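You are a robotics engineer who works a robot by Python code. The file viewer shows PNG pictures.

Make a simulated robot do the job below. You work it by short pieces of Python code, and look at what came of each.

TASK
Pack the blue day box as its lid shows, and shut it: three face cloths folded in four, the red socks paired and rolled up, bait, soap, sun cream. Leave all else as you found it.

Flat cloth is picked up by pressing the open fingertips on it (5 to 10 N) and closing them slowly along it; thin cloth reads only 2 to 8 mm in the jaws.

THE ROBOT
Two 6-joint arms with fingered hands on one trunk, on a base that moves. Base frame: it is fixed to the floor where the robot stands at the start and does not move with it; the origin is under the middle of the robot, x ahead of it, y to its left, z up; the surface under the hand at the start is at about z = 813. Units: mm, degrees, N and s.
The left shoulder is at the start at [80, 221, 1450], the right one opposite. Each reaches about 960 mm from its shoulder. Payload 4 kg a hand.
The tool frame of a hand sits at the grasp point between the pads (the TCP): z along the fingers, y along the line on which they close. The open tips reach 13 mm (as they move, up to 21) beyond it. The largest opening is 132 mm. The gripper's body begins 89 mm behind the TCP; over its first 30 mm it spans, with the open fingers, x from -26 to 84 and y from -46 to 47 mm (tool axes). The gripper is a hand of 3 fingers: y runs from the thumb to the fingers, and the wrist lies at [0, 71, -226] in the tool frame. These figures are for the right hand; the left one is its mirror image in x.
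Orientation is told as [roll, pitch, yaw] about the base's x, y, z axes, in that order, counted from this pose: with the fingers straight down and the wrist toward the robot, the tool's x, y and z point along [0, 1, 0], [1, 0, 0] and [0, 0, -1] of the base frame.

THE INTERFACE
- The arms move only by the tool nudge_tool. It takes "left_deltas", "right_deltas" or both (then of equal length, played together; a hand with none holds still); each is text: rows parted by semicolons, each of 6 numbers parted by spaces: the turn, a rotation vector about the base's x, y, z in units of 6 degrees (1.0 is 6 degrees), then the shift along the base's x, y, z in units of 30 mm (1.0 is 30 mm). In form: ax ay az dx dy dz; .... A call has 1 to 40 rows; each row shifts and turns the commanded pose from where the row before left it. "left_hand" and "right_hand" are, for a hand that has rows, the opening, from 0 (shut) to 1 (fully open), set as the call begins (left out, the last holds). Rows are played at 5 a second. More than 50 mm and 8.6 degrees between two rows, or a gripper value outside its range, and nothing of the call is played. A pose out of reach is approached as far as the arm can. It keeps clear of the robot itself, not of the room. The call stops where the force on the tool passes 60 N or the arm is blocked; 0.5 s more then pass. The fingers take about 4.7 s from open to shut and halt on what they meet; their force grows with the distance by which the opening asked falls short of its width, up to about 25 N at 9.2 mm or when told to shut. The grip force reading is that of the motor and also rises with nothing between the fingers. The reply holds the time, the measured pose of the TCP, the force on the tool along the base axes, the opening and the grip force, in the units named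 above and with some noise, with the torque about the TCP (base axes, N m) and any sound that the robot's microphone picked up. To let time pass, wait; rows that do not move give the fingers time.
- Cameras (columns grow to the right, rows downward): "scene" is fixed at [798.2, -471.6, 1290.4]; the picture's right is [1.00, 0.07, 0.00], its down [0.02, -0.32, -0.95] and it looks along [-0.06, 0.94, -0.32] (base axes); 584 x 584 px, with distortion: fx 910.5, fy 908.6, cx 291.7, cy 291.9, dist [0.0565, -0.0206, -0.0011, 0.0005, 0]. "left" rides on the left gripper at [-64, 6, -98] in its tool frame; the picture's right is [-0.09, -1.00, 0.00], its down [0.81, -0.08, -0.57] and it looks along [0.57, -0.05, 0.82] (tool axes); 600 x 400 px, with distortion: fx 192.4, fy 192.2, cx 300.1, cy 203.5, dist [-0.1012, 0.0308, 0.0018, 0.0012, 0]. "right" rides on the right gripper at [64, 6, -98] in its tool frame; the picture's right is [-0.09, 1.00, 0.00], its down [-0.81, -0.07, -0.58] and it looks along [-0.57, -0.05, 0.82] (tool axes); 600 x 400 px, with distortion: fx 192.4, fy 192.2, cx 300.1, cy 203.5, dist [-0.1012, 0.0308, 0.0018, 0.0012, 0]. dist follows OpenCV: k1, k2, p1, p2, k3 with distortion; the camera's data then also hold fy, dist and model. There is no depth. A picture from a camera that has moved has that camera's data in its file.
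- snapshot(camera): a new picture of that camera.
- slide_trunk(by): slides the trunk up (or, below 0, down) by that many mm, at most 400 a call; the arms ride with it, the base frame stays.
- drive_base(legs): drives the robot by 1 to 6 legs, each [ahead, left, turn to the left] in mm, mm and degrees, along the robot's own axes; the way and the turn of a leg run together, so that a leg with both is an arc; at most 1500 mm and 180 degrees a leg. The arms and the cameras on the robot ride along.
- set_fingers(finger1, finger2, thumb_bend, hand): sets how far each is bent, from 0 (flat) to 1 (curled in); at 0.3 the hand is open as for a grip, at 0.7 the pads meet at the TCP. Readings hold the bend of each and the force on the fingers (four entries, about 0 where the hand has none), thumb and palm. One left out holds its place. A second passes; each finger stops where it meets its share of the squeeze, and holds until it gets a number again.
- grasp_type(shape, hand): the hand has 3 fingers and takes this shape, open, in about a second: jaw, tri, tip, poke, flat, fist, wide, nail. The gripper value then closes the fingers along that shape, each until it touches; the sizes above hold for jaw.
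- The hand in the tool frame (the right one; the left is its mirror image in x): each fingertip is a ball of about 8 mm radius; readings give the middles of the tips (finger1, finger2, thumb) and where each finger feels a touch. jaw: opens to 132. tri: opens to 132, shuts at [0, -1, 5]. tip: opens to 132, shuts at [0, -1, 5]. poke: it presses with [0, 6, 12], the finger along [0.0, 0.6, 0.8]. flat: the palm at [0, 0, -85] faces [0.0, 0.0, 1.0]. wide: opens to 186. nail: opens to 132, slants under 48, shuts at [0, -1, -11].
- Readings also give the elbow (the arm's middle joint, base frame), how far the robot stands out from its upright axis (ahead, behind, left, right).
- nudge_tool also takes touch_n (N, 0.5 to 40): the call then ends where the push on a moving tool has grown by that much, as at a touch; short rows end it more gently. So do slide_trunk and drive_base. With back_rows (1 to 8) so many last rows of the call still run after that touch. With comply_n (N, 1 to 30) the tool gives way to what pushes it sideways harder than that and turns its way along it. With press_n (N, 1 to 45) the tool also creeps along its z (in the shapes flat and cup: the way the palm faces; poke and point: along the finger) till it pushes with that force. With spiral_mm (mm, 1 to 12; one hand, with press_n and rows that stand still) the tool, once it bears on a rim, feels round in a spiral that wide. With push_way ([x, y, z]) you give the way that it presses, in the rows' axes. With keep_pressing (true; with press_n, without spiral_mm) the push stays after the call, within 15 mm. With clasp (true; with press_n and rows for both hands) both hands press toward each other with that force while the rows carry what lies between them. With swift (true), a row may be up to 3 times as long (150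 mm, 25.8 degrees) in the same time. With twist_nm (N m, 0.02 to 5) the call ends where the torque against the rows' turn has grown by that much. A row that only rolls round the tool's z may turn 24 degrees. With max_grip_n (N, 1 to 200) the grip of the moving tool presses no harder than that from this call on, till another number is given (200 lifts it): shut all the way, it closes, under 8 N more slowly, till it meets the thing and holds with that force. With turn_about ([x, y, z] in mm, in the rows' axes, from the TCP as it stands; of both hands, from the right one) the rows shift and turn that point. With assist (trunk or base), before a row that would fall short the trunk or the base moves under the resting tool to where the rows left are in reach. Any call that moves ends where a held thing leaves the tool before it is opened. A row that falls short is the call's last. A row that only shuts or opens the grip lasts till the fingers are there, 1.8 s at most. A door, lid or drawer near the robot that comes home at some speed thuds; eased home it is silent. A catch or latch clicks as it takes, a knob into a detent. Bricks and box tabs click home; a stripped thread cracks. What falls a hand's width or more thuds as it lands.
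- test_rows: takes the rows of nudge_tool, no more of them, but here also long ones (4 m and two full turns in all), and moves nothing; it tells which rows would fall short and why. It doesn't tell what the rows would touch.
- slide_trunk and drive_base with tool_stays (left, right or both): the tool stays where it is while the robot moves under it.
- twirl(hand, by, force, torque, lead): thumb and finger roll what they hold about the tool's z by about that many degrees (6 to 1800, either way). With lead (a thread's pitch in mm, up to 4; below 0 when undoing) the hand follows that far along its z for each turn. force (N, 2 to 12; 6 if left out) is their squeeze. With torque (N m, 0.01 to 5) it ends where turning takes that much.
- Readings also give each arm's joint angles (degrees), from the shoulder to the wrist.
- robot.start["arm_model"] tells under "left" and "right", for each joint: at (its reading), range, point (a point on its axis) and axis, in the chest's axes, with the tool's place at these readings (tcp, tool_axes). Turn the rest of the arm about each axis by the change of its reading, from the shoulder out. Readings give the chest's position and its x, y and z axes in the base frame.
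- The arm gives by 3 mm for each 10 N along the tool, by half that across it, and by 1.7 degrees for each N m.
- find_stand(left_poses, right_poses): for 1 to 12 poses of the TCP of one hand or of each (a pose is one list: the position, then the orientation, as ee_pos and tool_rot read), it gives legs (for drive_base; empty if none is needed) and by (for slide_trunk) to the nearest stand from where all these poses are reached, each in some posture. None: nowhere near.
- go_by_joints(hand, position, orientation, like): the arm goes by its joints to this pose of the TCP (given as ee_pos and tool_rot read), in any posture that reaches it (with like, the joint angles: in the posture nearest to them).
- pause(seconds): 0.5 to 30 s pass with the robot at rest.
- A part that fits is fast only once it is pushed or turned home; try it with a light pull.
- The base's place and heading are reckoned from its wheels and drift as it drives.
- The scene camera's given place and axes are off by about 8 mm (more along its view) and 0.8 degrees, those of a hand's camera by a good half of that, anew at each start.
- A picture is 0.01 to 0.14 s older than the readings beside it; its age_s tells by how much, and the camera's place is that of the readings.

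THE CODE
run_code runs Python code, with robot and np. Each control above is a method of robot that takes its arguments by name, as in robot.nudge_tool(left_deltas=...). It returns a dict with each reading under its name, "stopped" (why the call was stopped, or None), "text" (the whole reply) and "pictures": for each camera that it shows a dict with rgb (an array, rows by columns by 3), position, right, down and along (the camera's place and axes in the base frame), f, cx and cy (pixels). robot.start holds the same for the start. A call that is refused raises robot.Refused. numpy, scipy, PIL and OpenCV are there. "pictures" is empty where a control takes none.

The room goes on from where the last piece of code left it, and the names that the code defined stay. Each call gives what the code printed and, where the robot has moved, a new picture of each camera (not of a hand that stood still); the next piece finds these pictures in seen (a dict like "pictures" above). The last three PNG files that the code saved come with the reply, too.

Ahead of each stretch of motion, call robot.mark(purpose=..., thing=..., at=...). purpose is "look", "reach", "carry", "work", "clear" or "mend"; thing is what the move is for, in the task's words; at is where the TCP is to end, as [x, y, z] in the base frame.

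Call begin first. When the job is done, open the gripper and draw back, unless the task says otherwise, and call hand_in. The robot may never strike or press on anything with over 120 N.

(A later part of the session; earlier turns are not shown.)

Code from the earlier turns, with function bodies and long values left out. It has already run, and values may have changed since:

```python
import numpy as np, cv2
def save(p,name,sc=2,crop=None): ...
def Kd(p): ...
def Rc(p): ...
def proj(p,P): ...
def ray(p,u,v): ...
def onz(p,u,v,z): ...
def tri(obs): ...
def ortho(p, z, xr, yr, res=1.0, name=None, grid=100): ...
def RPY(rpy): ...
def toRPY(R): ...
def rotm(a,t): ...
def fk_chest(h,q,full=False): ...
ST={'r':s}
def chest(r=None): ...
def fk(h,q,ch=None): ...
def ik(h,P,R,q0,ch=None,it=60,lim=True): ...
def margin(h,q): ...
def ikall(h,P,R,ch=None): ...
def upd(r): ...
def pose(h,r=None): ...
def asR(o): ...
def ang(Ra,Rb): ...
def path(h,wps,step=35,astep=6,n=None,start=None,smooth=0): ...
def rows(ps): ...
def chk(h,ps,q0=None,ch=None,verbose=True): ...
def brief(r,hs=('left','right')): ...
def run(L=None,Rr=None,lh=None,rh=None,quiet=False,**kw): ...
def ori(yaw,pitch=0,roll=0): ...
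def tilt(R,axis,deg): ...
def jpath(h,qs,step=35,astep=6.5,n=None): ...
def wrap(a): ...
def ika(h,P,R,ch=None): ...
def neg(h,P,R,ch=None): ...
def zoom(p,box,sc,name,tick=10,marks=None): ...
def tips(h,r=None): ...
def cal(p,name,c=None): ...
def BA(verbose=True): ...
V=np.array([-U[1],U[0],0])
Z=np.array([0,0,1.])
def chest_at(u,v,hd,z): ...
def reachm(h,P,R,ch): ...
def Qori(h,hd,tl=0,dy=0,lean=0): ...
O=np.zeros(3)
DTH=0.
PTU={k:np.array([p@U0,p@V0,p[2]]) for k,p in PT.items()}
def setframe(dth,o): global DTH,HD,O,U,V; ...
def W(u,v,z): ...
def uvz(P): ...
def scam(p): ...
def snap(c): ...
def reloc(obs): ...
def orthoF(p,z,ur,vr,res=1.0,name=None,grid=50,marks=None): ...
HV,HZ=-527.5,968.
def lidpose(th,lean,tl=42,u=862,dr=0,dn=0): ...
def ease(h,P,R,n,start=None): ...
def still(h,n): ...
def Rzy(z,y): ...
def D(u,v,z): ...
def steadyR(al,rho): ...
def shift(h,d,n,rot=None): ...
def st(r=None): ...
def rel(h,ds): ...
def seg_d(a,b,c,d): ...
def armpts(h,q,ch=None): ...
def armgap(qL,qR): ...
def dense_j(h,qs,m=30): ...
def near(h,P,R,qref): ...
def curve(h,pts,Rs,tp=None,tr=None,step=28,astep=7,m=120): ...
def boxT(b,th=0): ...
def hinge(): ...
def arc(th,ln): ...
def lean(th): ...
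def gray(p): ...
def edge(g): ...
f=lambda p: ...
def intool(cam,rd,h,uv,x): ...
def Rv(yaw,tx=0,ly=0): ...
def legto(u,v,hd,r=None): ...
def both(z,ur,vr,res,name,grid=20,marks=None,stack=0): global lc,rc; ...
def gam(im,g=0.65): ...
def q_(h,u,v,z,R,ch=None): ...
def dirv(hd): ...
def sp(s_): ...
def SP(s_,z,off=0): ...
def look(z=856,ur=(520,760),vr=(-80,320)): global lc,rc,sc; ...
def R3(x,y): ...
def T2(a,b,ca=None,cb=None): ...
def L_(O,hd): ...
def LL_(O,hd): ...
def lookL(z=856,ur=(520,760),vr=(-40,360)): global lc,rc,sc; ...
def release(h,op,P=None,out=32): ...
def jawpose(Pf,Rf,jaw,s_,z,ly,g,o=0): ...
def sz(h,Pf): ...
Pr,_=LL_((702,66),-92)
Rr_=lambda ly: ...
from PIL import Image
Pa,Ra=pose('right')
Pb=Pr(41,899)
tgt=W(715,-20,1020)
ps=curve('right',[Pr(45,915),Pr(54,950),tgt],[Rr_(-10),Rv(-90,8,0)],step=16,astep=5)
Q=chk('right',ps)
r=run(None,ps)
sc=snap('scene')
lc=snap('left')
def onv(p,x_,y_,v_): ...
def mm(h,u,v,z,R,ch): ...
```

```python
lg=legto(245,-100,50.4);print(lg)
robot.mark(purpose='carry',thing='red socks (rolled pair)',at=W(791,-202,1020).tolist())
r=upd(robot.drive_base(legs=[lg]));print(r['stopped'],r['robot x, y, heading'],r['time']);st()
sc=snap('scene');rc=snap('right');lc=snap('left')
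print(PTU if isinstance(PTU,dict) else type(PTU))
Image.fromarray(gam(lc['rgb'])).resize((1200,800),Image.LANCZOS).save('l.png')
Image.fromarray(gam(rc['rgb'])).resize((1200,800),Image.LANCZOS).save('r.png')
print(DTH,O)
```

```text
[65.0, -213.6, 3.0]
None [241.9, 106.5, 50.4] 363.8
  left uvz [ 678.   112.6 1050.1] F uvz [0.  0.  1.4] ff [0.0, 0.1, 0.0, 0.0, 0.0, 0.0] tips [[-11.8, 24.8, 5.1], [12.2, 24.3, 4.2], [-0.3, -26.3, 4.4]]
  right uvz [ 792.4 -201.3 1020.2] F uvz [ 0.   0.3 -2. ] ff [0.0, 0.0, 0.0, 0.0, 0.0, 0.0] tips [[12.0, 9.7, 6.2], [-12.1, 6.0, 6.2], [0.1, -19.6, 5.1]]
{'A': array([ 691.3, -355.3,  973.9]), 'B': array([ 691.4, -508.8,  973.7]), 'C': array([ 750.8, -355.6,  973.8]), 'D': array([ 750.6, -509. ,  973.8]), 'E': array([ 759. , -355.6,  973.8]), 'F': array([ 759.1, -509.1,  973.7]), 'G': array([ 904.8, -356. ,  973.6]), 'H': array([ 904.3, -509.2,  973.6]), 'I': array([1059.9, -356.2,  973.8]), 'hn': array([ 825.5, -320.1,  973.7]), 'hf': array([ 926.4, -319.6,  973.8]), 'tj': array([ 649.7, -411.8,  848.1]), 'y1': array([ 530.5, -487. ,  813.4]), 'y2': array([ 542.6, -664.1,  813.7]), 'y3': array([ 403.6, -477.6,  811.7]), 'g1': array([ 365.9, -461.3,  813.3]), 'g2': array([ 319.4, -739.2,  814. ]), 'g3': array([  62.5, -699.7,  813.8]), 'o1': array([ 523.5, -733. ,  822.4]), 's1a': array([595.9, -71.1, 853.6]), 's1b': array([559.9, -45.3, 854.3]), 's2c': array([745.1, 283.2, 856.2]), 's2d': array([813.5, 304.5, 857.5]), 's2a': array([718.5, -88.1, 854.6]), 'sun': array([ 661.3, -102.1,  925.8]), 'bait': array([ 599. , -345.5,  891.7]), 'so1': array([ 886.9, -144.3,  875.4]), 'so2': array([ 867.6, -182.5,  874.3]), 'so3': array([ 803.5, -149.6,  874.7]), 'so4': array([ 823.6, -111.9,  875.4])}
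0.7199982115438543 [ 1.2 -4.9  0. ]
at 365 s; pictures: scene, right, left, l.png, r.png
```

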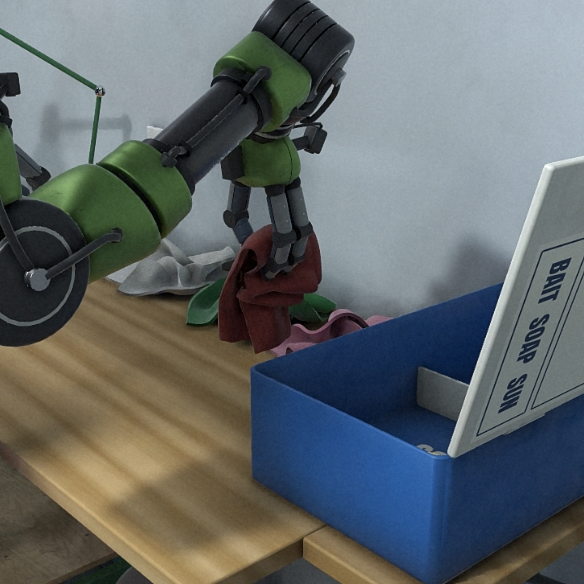

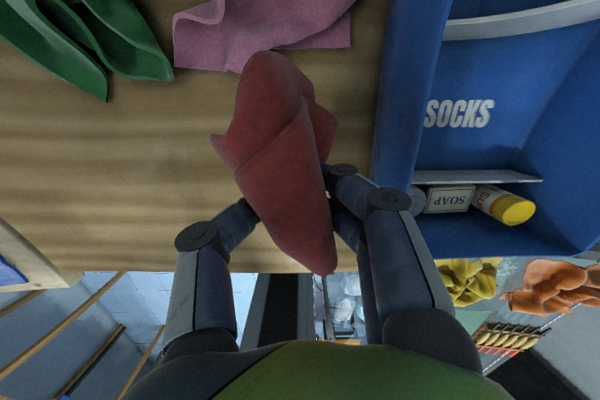

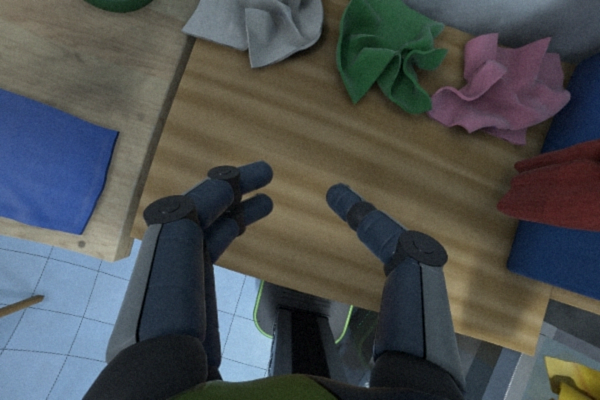

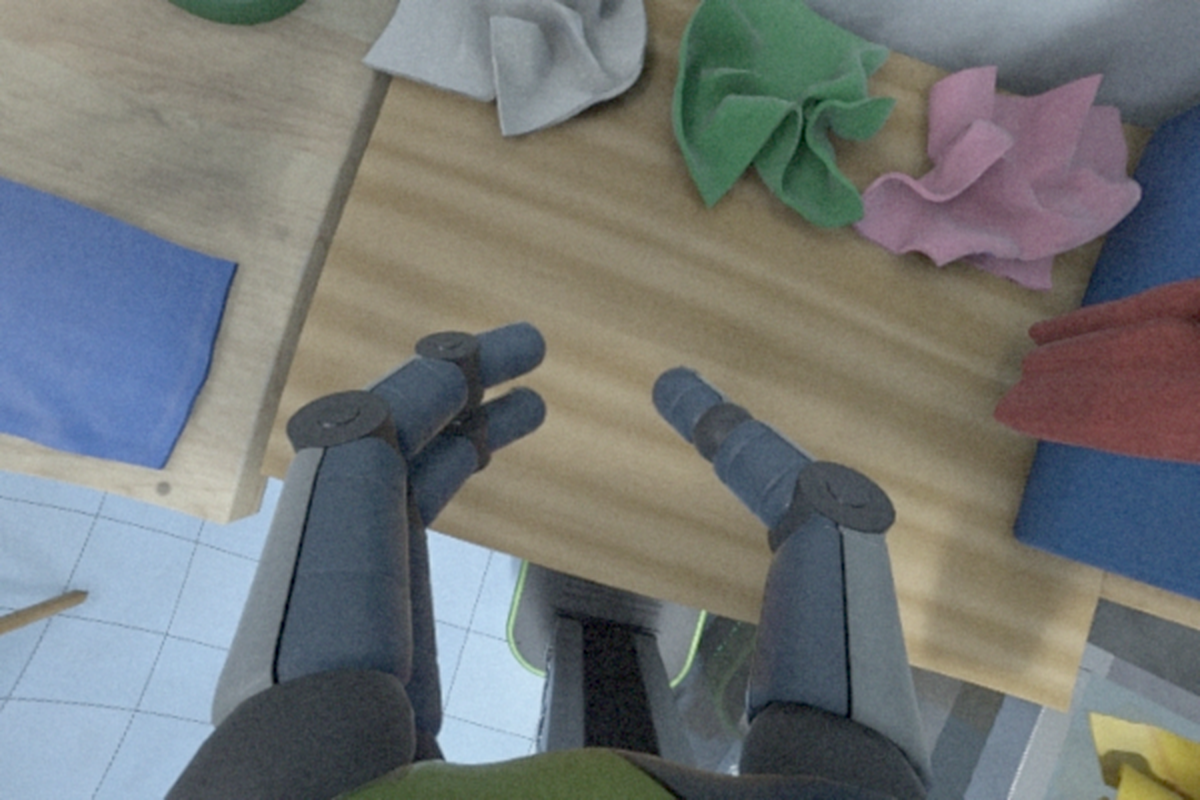

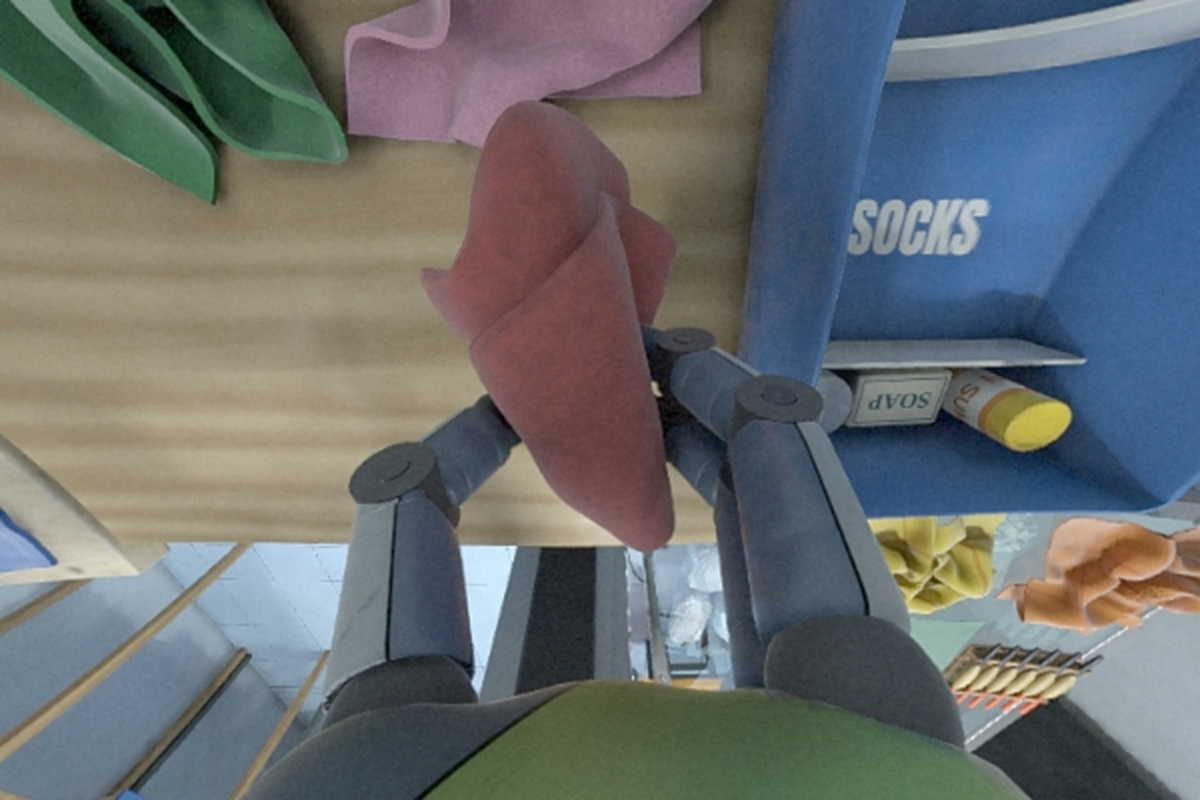

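```python
lcA,rcA,scA=lc,rc,sc
print('tj',proj(lc,W(*PTU['tj'])))
zoom(lc,(490,240,600,370),7,'z1.png',marks=proj(lc,[W(*PTU['tj']),W(537,-411,848),W(676,-305,848)]))
pts=[W(u_,v_,899) for u_ in(749,914) for v_ in np.linspace(-525,-310,9)]+[W(u_,-305,965) for u_ in np.linspace(676,1080,17)]+[W(676,v_,965) for v_ in np.linspace(-530,-305,9)]+[W(537,v_,848) for v_ in np.linspace(-400,360,15)]
zoom(rc,(0,0,600,300),2.4,'z2.png',tick=50,marks=proj(rc,pts))
zoom(sc,(150,150,584,584),2.4,'z3.png',tick=50,marks=proj(sc,pts+list(tips('right'))))
```

```text
tj [[550.8 299.6]]
at 365 s; pictures: z1.png, z2.png, z3.png
```

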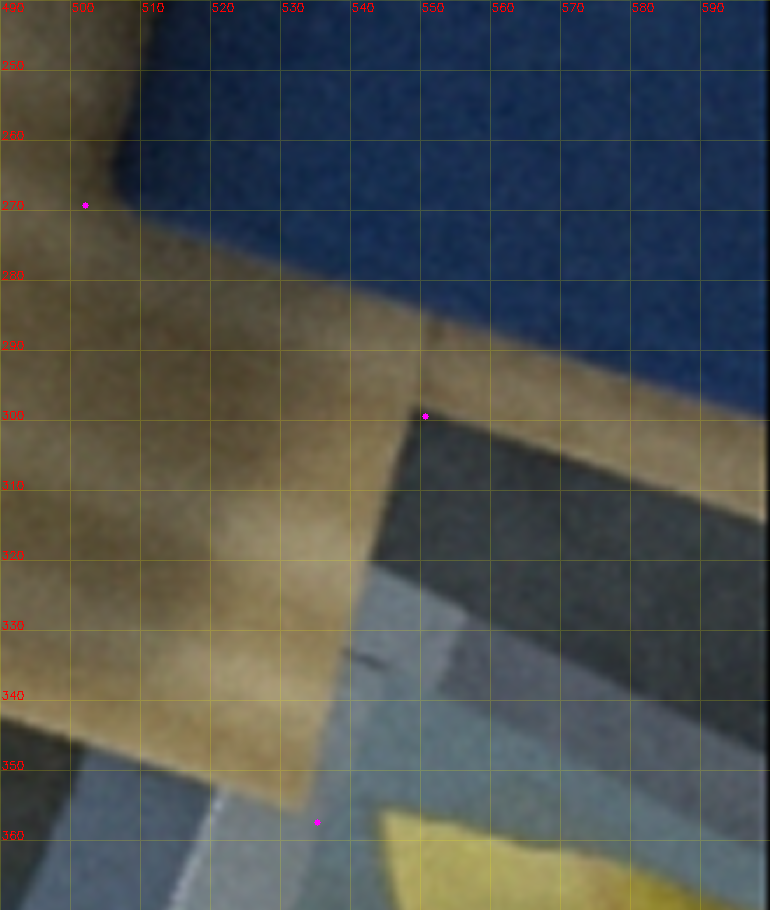

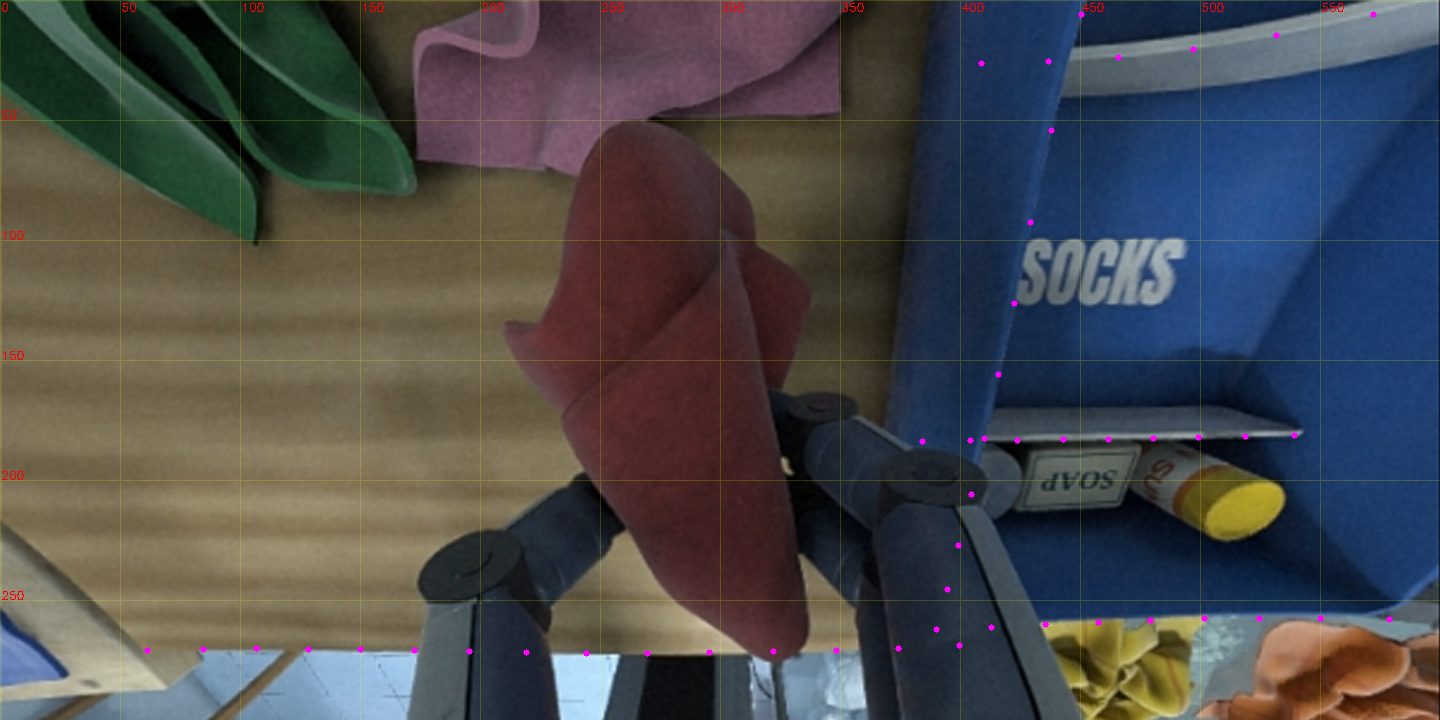

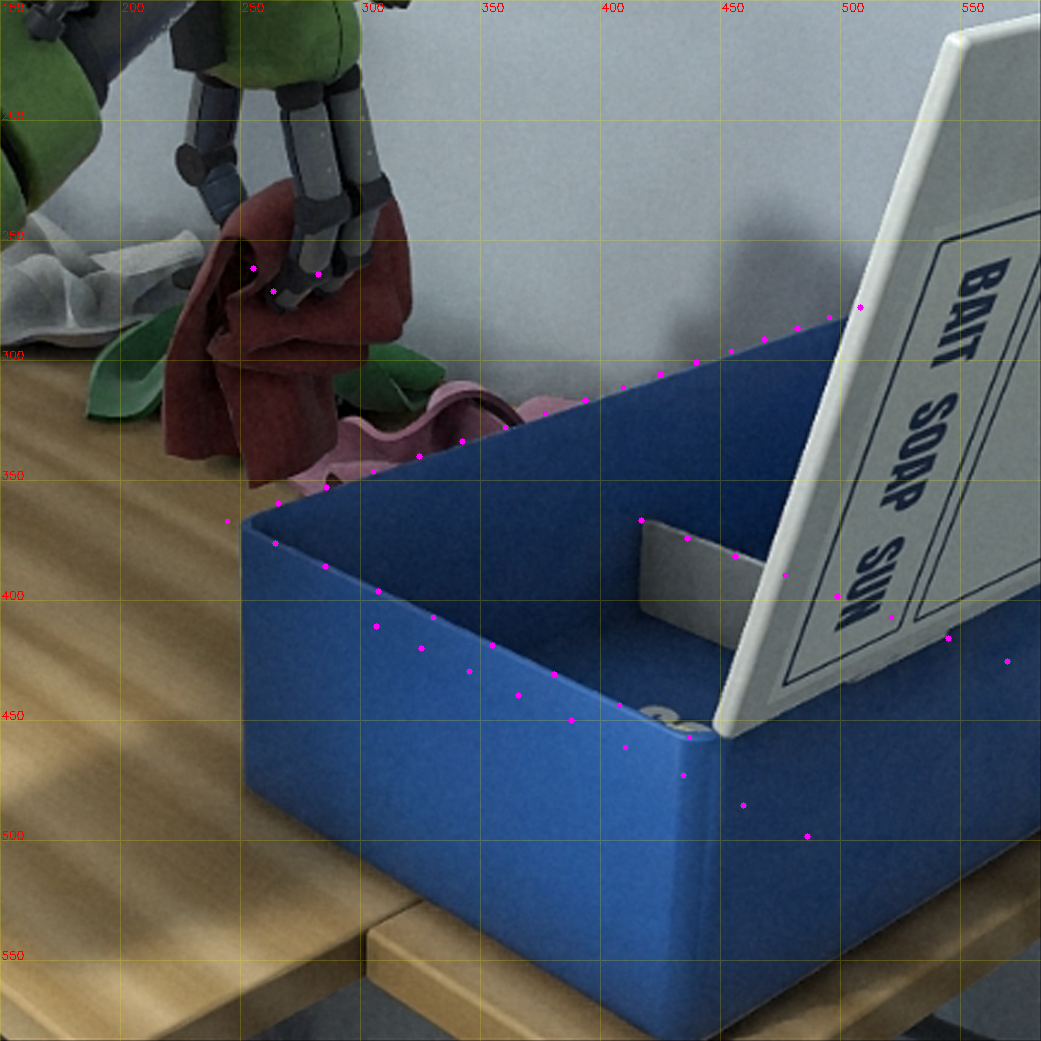

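```python
for yw_ in(-90,-100):
  for ly_ in (0,15,30):
    print(yw_,ly_,[[q_('right',821,v_,1085,Rv(yw_,tx_,ly_))[1] for tx_ in(0,10,20,30)] for v_ in(-300,-380,-450)])
def liddist(P):
    a_=uvz(P);d_=np.array([np.cos(np.radians(105)),np.sin(np.radians(105))]);w_=np.array([a_[1]-HV,a_[2]-HZ]);t=np.clip(w_@d_,0,224)
    du=max(676-a_[0],a_[0]-1080,0)
    return float(np.hypot(np.linalg.norm(w_-t*d_),du))
```

```text
-90 0 [[-5, 0, 7, 15], [-10, -5, 2, 9], [-13, -8, -2, 4]]
-90 15 [[-8, -1, 7, 17], [-11, -5, 3, 13], [-13, -7, 0, 9]]
-90 30 [[-9, -2, 7, 18], [-11, -3, 6, 17], [-12, -4, 4, 15]]
-100 0 [[0, 6, 13, 22], [-4, 1, 8, 16], [-7, -2, 4, 11]]
-100 15 [[-4, 2, 11, 21], [-7, -1, 7, 17], [-9, -3, 5, 14]]
-100 30 [[-6, 0, 9, 19], [-8, -1, 8, 18], [-9, -2, 7, 18]]
at 365 s; pictures: none, as the robot has not moved
```

```python
end=W(822,-455,975)
robot.mark(purpose='carry',thing='red socks (rolled pair)',at=W(821,-385,897).tolist())
ps=curve('right',[W(802,-232,1070),W(812,-300,1096),W(818,-370,1092),W(821,-425,1055),end],[Rv(-96,18,4),Rv(-100,22,10),Rv(-100,22,15),Rv(-96,18,18),Rv(-91,10,18)],tr=[0,.15,.36,.56,.77,1],step=24,astep=6)
Q=chk('right',ps)
print([round(margin('right',q_)) for q_ in Q]);print([round(liddist(armpts('right',q_)['wr'])) for q_ in Q])
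```

```text
right n 16 err 0.0 margin 6.7 maxdj 5.0 end q [  20.    15.     0.    96.2   24.9 -106.4   80.6]
[11, 12, 14, 14, 13, 12, 11, 10, 9, 8, 7, 7, 7, 7, 7, 8, 9]
[316, 322, 325, 326, 321, 313, 303, 289, 274, 259, 240, 219, 199, 179, 160, 145, 135]
at 365 s; pictures: none, as the robot has not moved
```

```python
r=run(None,ps);st()
sc=snap('scene');rc=snap('right');lc=snap('left')
zoom(sc,(280,200,520,470),4,'z1.png')
Image.fromarray(gam(rc['rgb'])).resize((1200,800),Image.LANCZOS).save('r.png')
```

```text
t 369.4 stopped: None
right pos [894.1, 289.0, 975.0] rot [10.7, -17.6, -47.1] F [0.5, 1.5, 0.3] gap 6.2 grip 8.0 q [20.3, 14.3, 0.0, 97.6, 25.2, -106.7, 80.5]
  left uvz [ 678.3  111.6 1050.3] F uvz [-0.1  0.4  1.4] ff [0.0, 0.0, 0.0, 0.0, 0.0, 0.0] tips [[-11.8, 24.8, 5.1], [12.2, 24.3, 4.2], [-0.3, -26.3, 4.4]]
  right uvz [ 822.1 -455.9  975. ] F uvz [ 1.6  1.6 -0.5] ff [0.0, 0.1, 0.0, 0.1, 0.1, 0.0] tips [[12.1, 9.1, 7.6], [-12.5, 7.2, 5.5], [0.1, -19.6, 5.1]]
at 370 s; pictures: scene, right, z1.png, r.png
```

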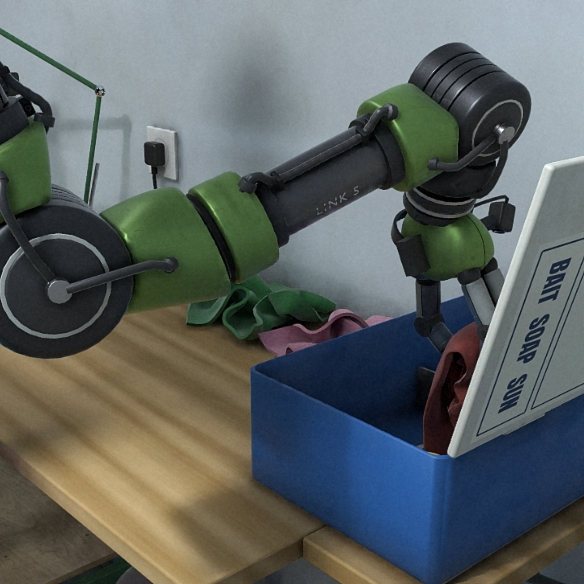

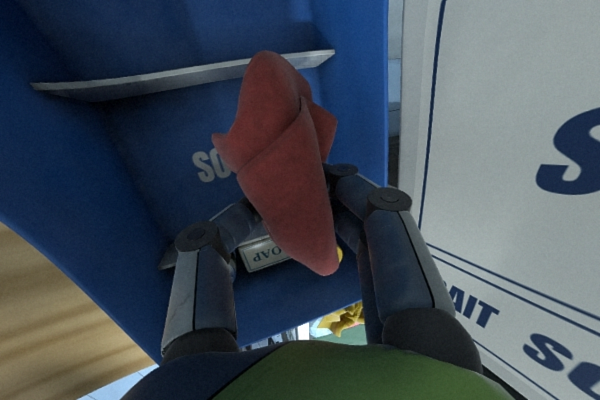

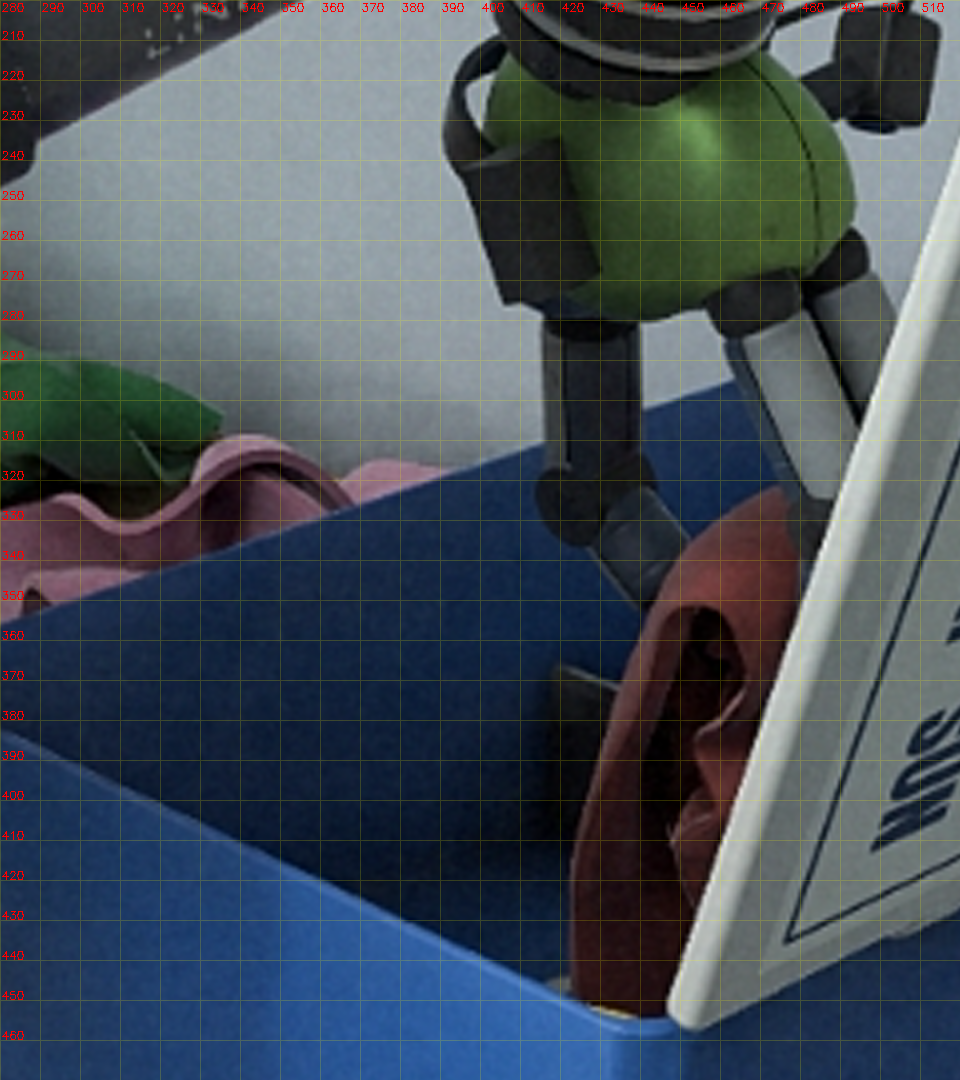

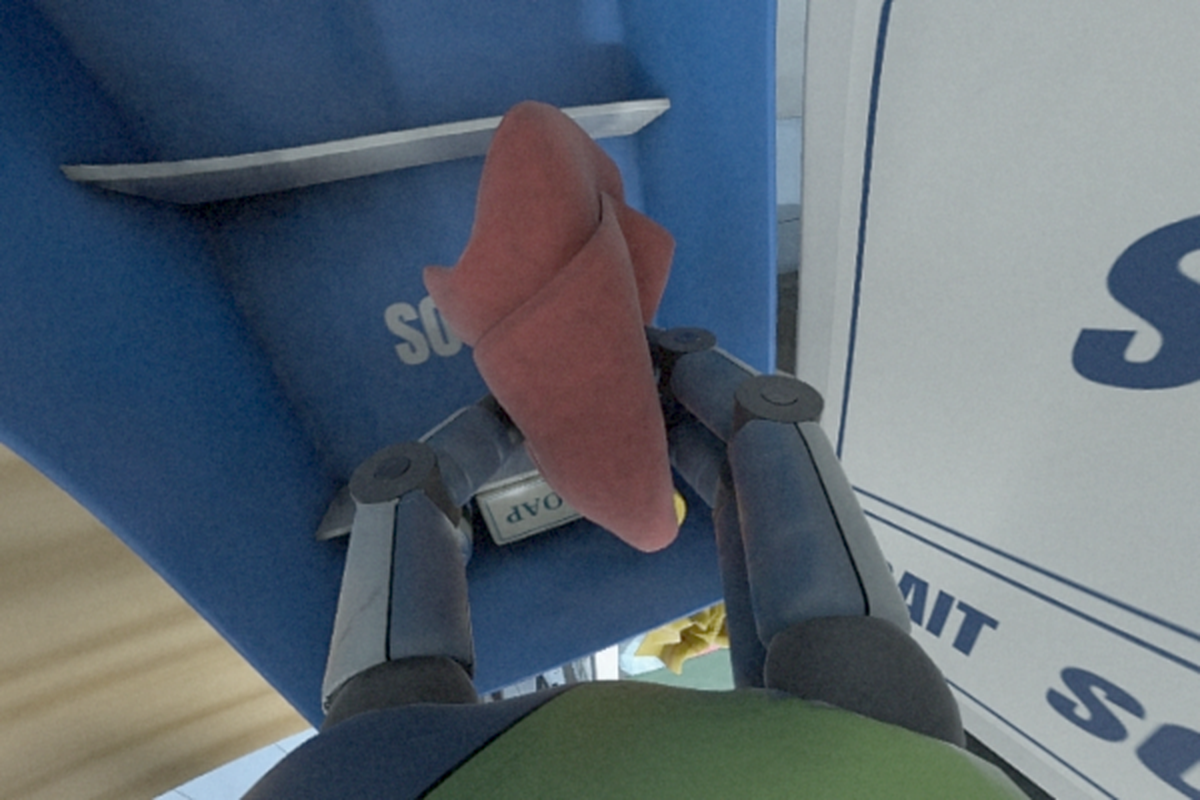

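```python
ps=curve('right',[W(822,-449,952),W(821,-428,930),W(820,-398,910),W(820,-384,899)],[Rv(-90,4,10),Rv(-90,1,-3)],step=11,astep=3)
Q=chk('right',ps);print([round(liddist(armpts('right',q)['wr'])) for q in Q],uvz(armpts('right',Q[-1])['el']))
r=run(None,ps);st()
sc=snap('scene');rc=snap('right')
zoom(sc,(280,280,520,470),4,'z1.png')
Image.fromarray(gam(rc['rgb'])).resize((1200,800),Image.LANCZOS).save('r.png')
```

```text
right n 10 err 0.0 margin 8.7 maxdj 2.4 end q [  20.3   19.3    0.    75.5   42.5 -104.4   80.1]
[134, 127, 122, 118, 117, 117, 113, 110, 107, 103, 99] [ 487.2 -365.8 1129.2]
t 372.5 stopped: None
right pos [840.0, 336.3, 899.1] rot [0.7, 3.1, -42.8] F [1.5, -1.6, -0.7] gap 6.5 grip 8.3 q [20.6, 18.7, 0.0, 76.7, 42.8, -105.0, 80.5]
  left uvz [ 678.4  111.4 1050.3] F uvz [-0.2  0.1  1.5] ff [0.0, 0.0, 0.0, 0.0, 0.1, 0.0] tips [[-11.8, 24.8, 5.1], [12.2, 24.3, 4.2], [-0.3, -26.3, 4.4]]
  right uvz [ 820.  -384.1  899.1] F uvz [ 0.  -1.2 -1.5] ff [0.1, 0.0, 0.0, 0.1, 0.1, 0.0] tips [[11.6, 9.4, 6.1], [-11.8, 5.5, 6.0], [0.1, -19.6, 5.1]]
at 372 s; pictures: scene, right, z1.png, r.png
```

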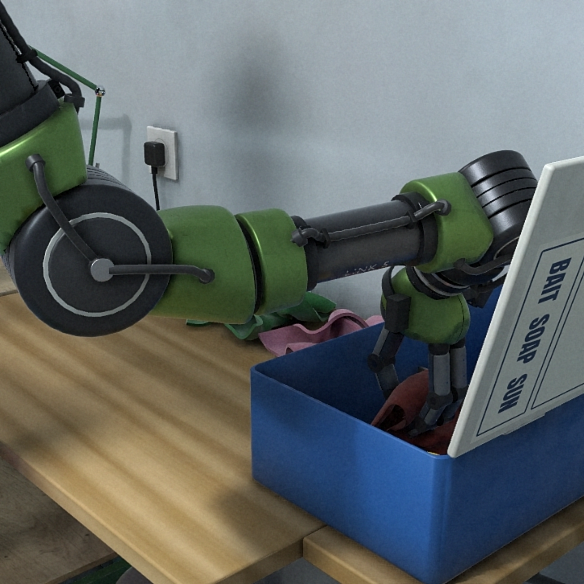

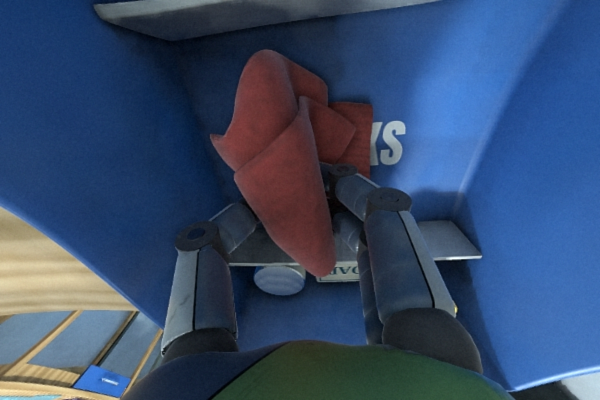

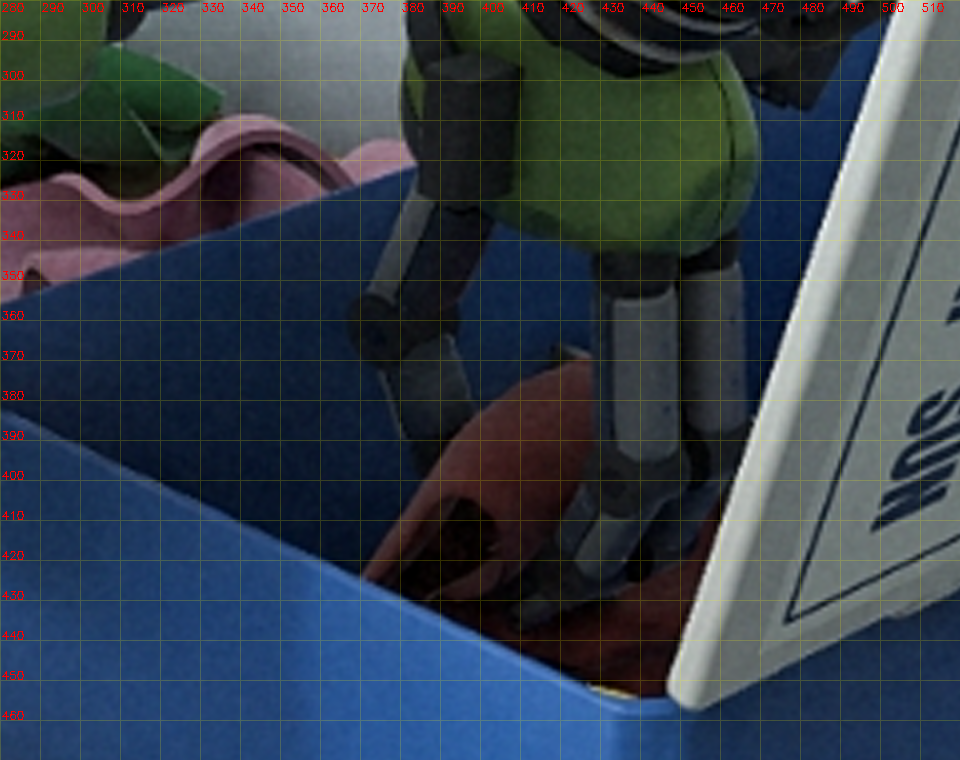

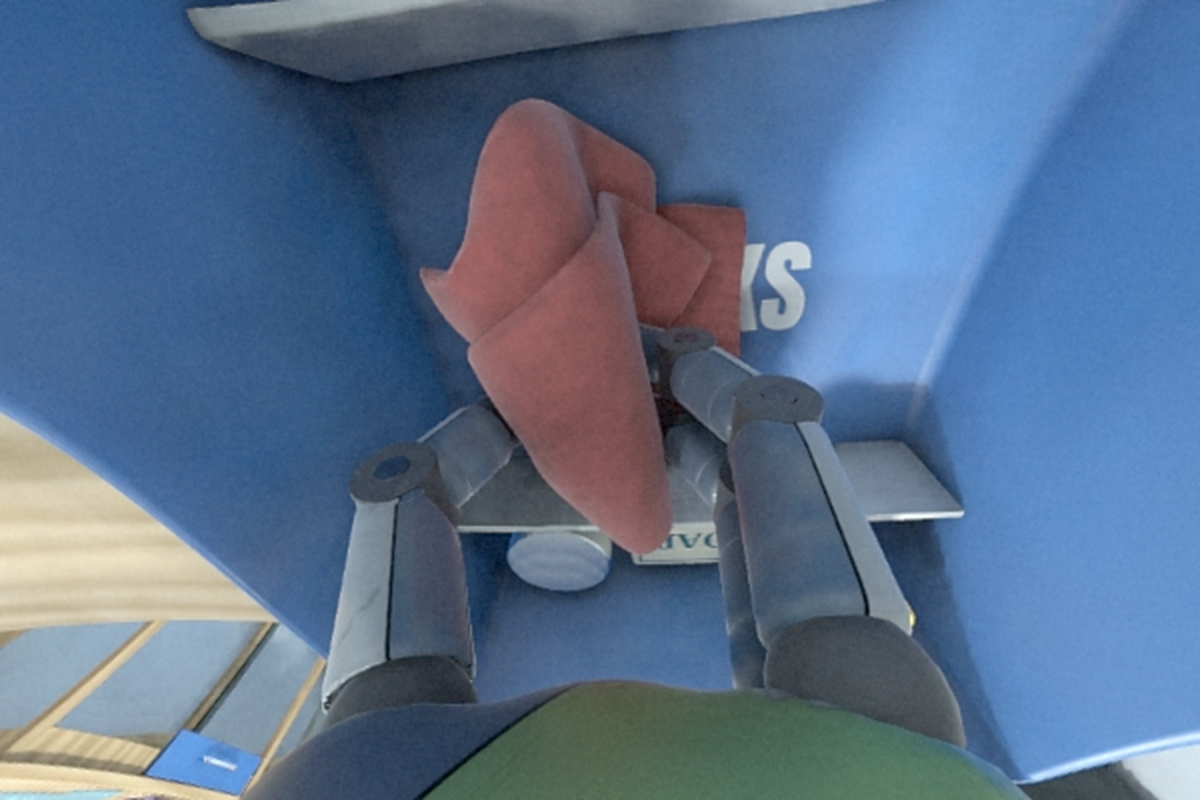

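```python
print('cuff end',uvz(onz(rc,372,110,858)),uvz(onz(rc,369,170,858)),'lower loop',uvz(onz(rc,355,130,880)))
Pb_,Rb_=LL_((820,-364),-90)   # s along -v
Rr_=lambda ly,tx=1: Rv(-90,tx,-ly)
Pr=Pb_
print(sz('right',Pr))
gs=[18,26,34,42,50,58,66,74,80,84,84]
ps=[pose('right')]
for i,g_ in enumerate(gs):
    t=(i+1)/len(gs)
    ps.append(jawpose(Pr,Rr_,'t',0.5+8*t,896-1*t,3-15*t,max(g_,21)))
Q=chk('right',ps);print([round(liddist(armpts('right',q)['wr'])) for q in Q]);print([uvz(p[0]).round(0).tolist() for p in ps])
robot.mark(purpose='clear',thing='red socks (rolled pair)',at=ps[-1][0].tolist())
r=run(None,ps,rh=0.64);st();print(sz('right',Pr))
sc=snap('scene');rc=snap('right')
zoom(sc,(280,280,520,470),4,'z1.png')
Image.fromarray(gam(rc['rgb'])).resize((1200,800),Image.LANCZOS).save('r.png')
```

```text
cuff end [ 860.4 -436.6  858. ] [ 814.6 -438.5  858. ] lower loop [ 853.  -421.1  880. ]
[(29.1, 892.6), (25.2, 892.7), (0.2, 895.1)]
right n 11 err 0.0 margin 10.5 maxdj 1.4 end q [  17.9   18.2    0.    81.1   28.1 -104.2   81.1]
[98, 103, 106, 107, 108, 110, 111, 113, 114, 117, 121, 126]
[[820.0, -384.0, 899.0], [820.0, -385.0, 899.0], [820.0, -388.0, 899.0], [820.0, -393.0, 900.0], [820.0, -398.0, 901.0], [820.0, -402.0, 902.0], [820.0, -407.0, 903.0], [820.0, -411.0, 904.0], [820.0, -416.0, 905.0], [820.0, -419.0, 907.0], [820.0, -422.0, 908.0], [820.0, -422.0, 909.0]]
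t 375.0 stopped: None
right pos [867.7, 310.6, 908.7] rot [1.1, -11.9, -42.9] F [0.1, 1.6, -0.4] gap 84.5 grip 0.1 q [18.1, 17.6, 0.0, 82.2, 28.3, -104.6, 80.9]
  left uvz [ 678.4  111.7 1050.2] F uvz [-0.1  0.2  1.6] ff [0.1, 0.0, 0.0, 0.1, 0.1, 0.1] tips [[-11.8, 24.8, 5.1], [12.2, 24.3, 4.2], [-0.3, -26.3, 4.4]]
  right uvz [ 820.  -421.8  908.7] F uvz [ 1.4  2.  -1.2] ff [0.0, 0.0, 0.1, 0.0, 0.0, 0.0] tips [[11.9, 50.1, 4.4], [-11.7, 49.8, 5.8], [-1.0, -52.1, 3.5]]
[(107.8, 914.9), (107.8, 913.1), (7.6, 894.5)]
at 376 s; pictures: scene, right, z1.png, r.png
```

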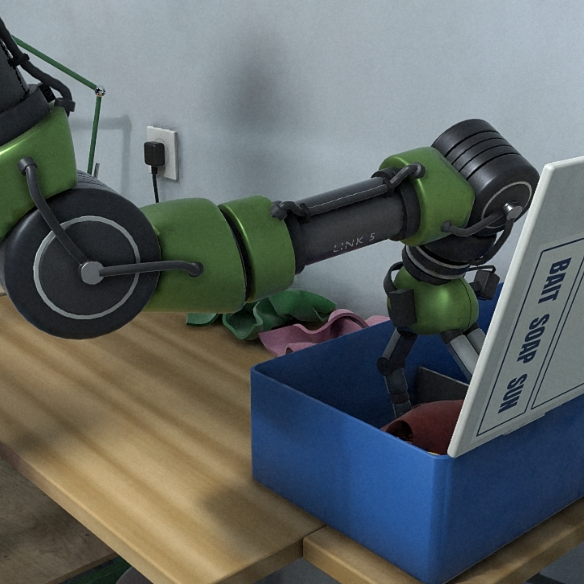

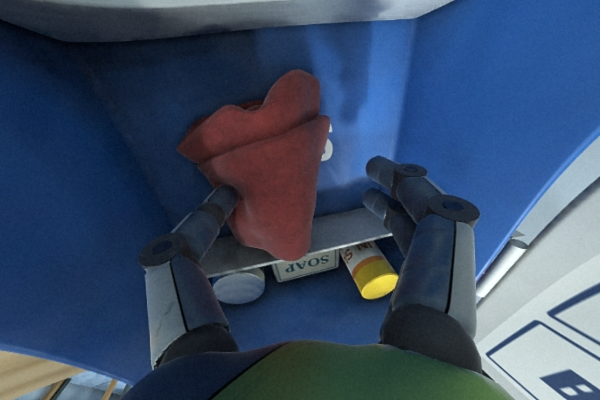

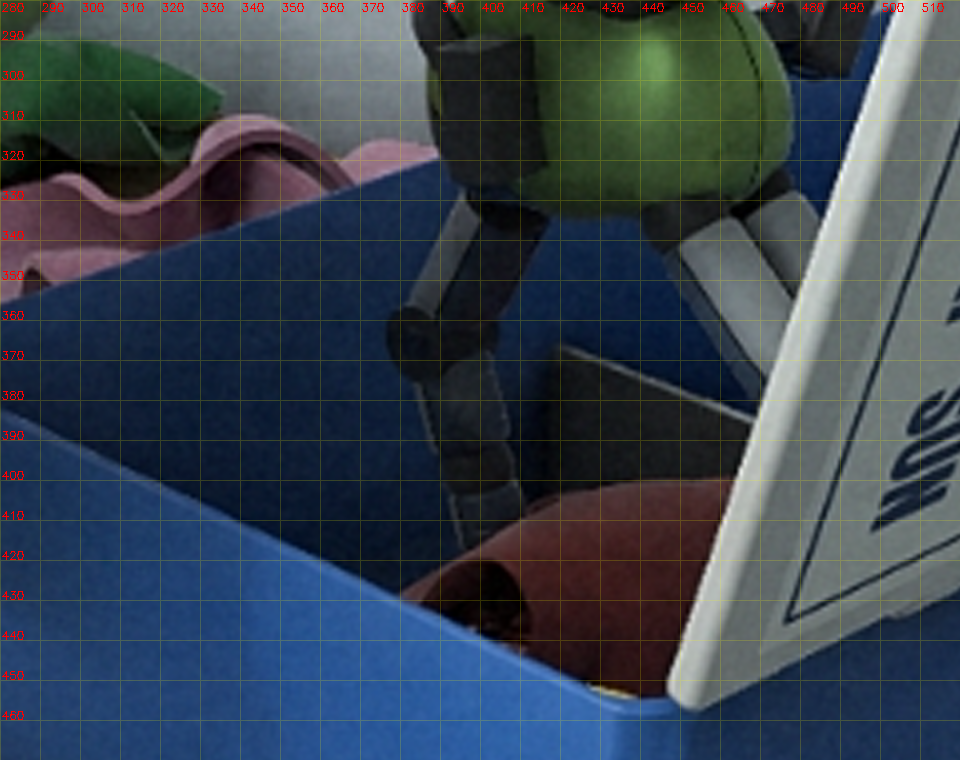

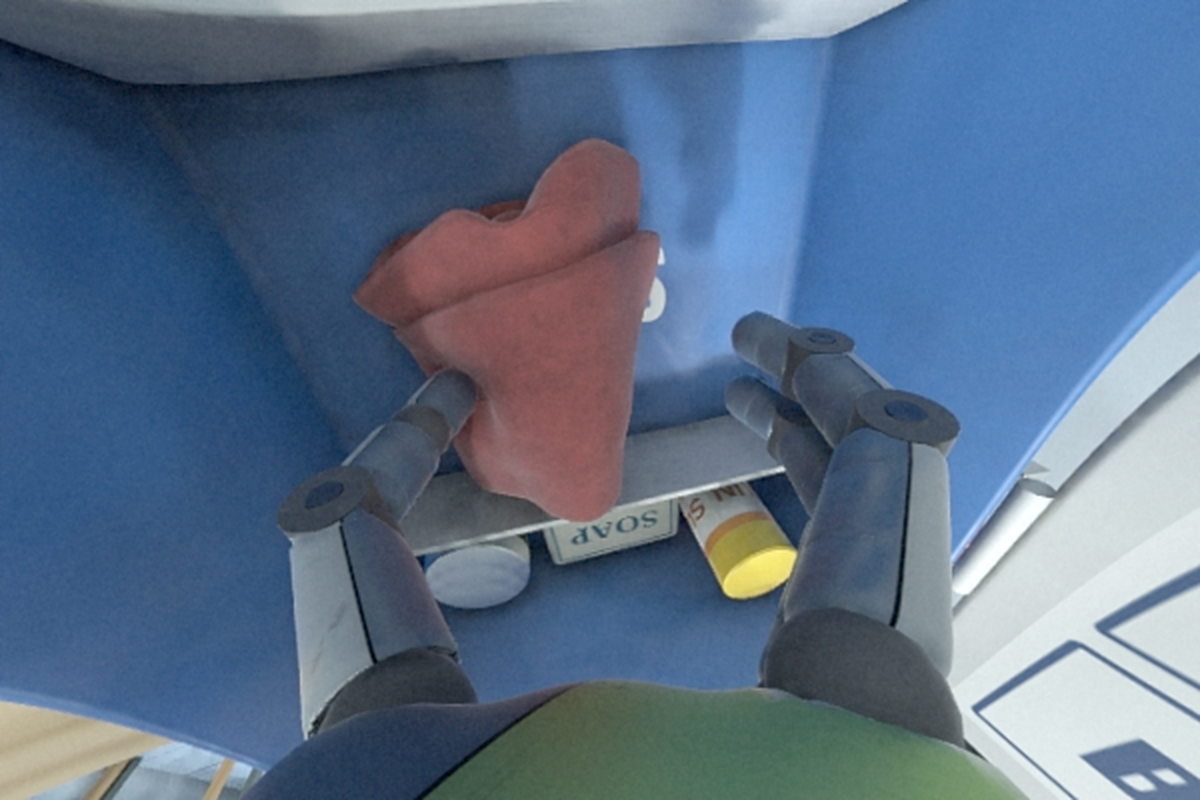

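```python
lc=snap('left')
# average several snapshots for less grain
def snapn(c,n=6):
    p=snap(c);acc=p['rgb'].astype(float)
    for _ in range(n-1):acc+=snap(c)['rgb']
    p=dict(p);p['rgb']=(acc/n).round().astype(np.uint8);return p
lc=snapn('left',8)
def zg(p,box,sc_,name,tick=10,marks=None,g=0.75):
    q=dict(p);q['rgb']=(255*(p['rgb']/255.)**g).astype(np.uint8);zoom(q,box,sc_,name,tick,marks)
zg(lc,(410,20,590,160),7,'z1.png')
zg(lc,(320,0,470,130),8,'z2.png')
a=orthoF(lc,860,(840,1100),(-330,420),0.55,None,50);Image.fromarray(gam(a)).save('o.png')
lcA=lc
```

```text
at 381 s; pictures: z1.png, z2.png, o.png
```

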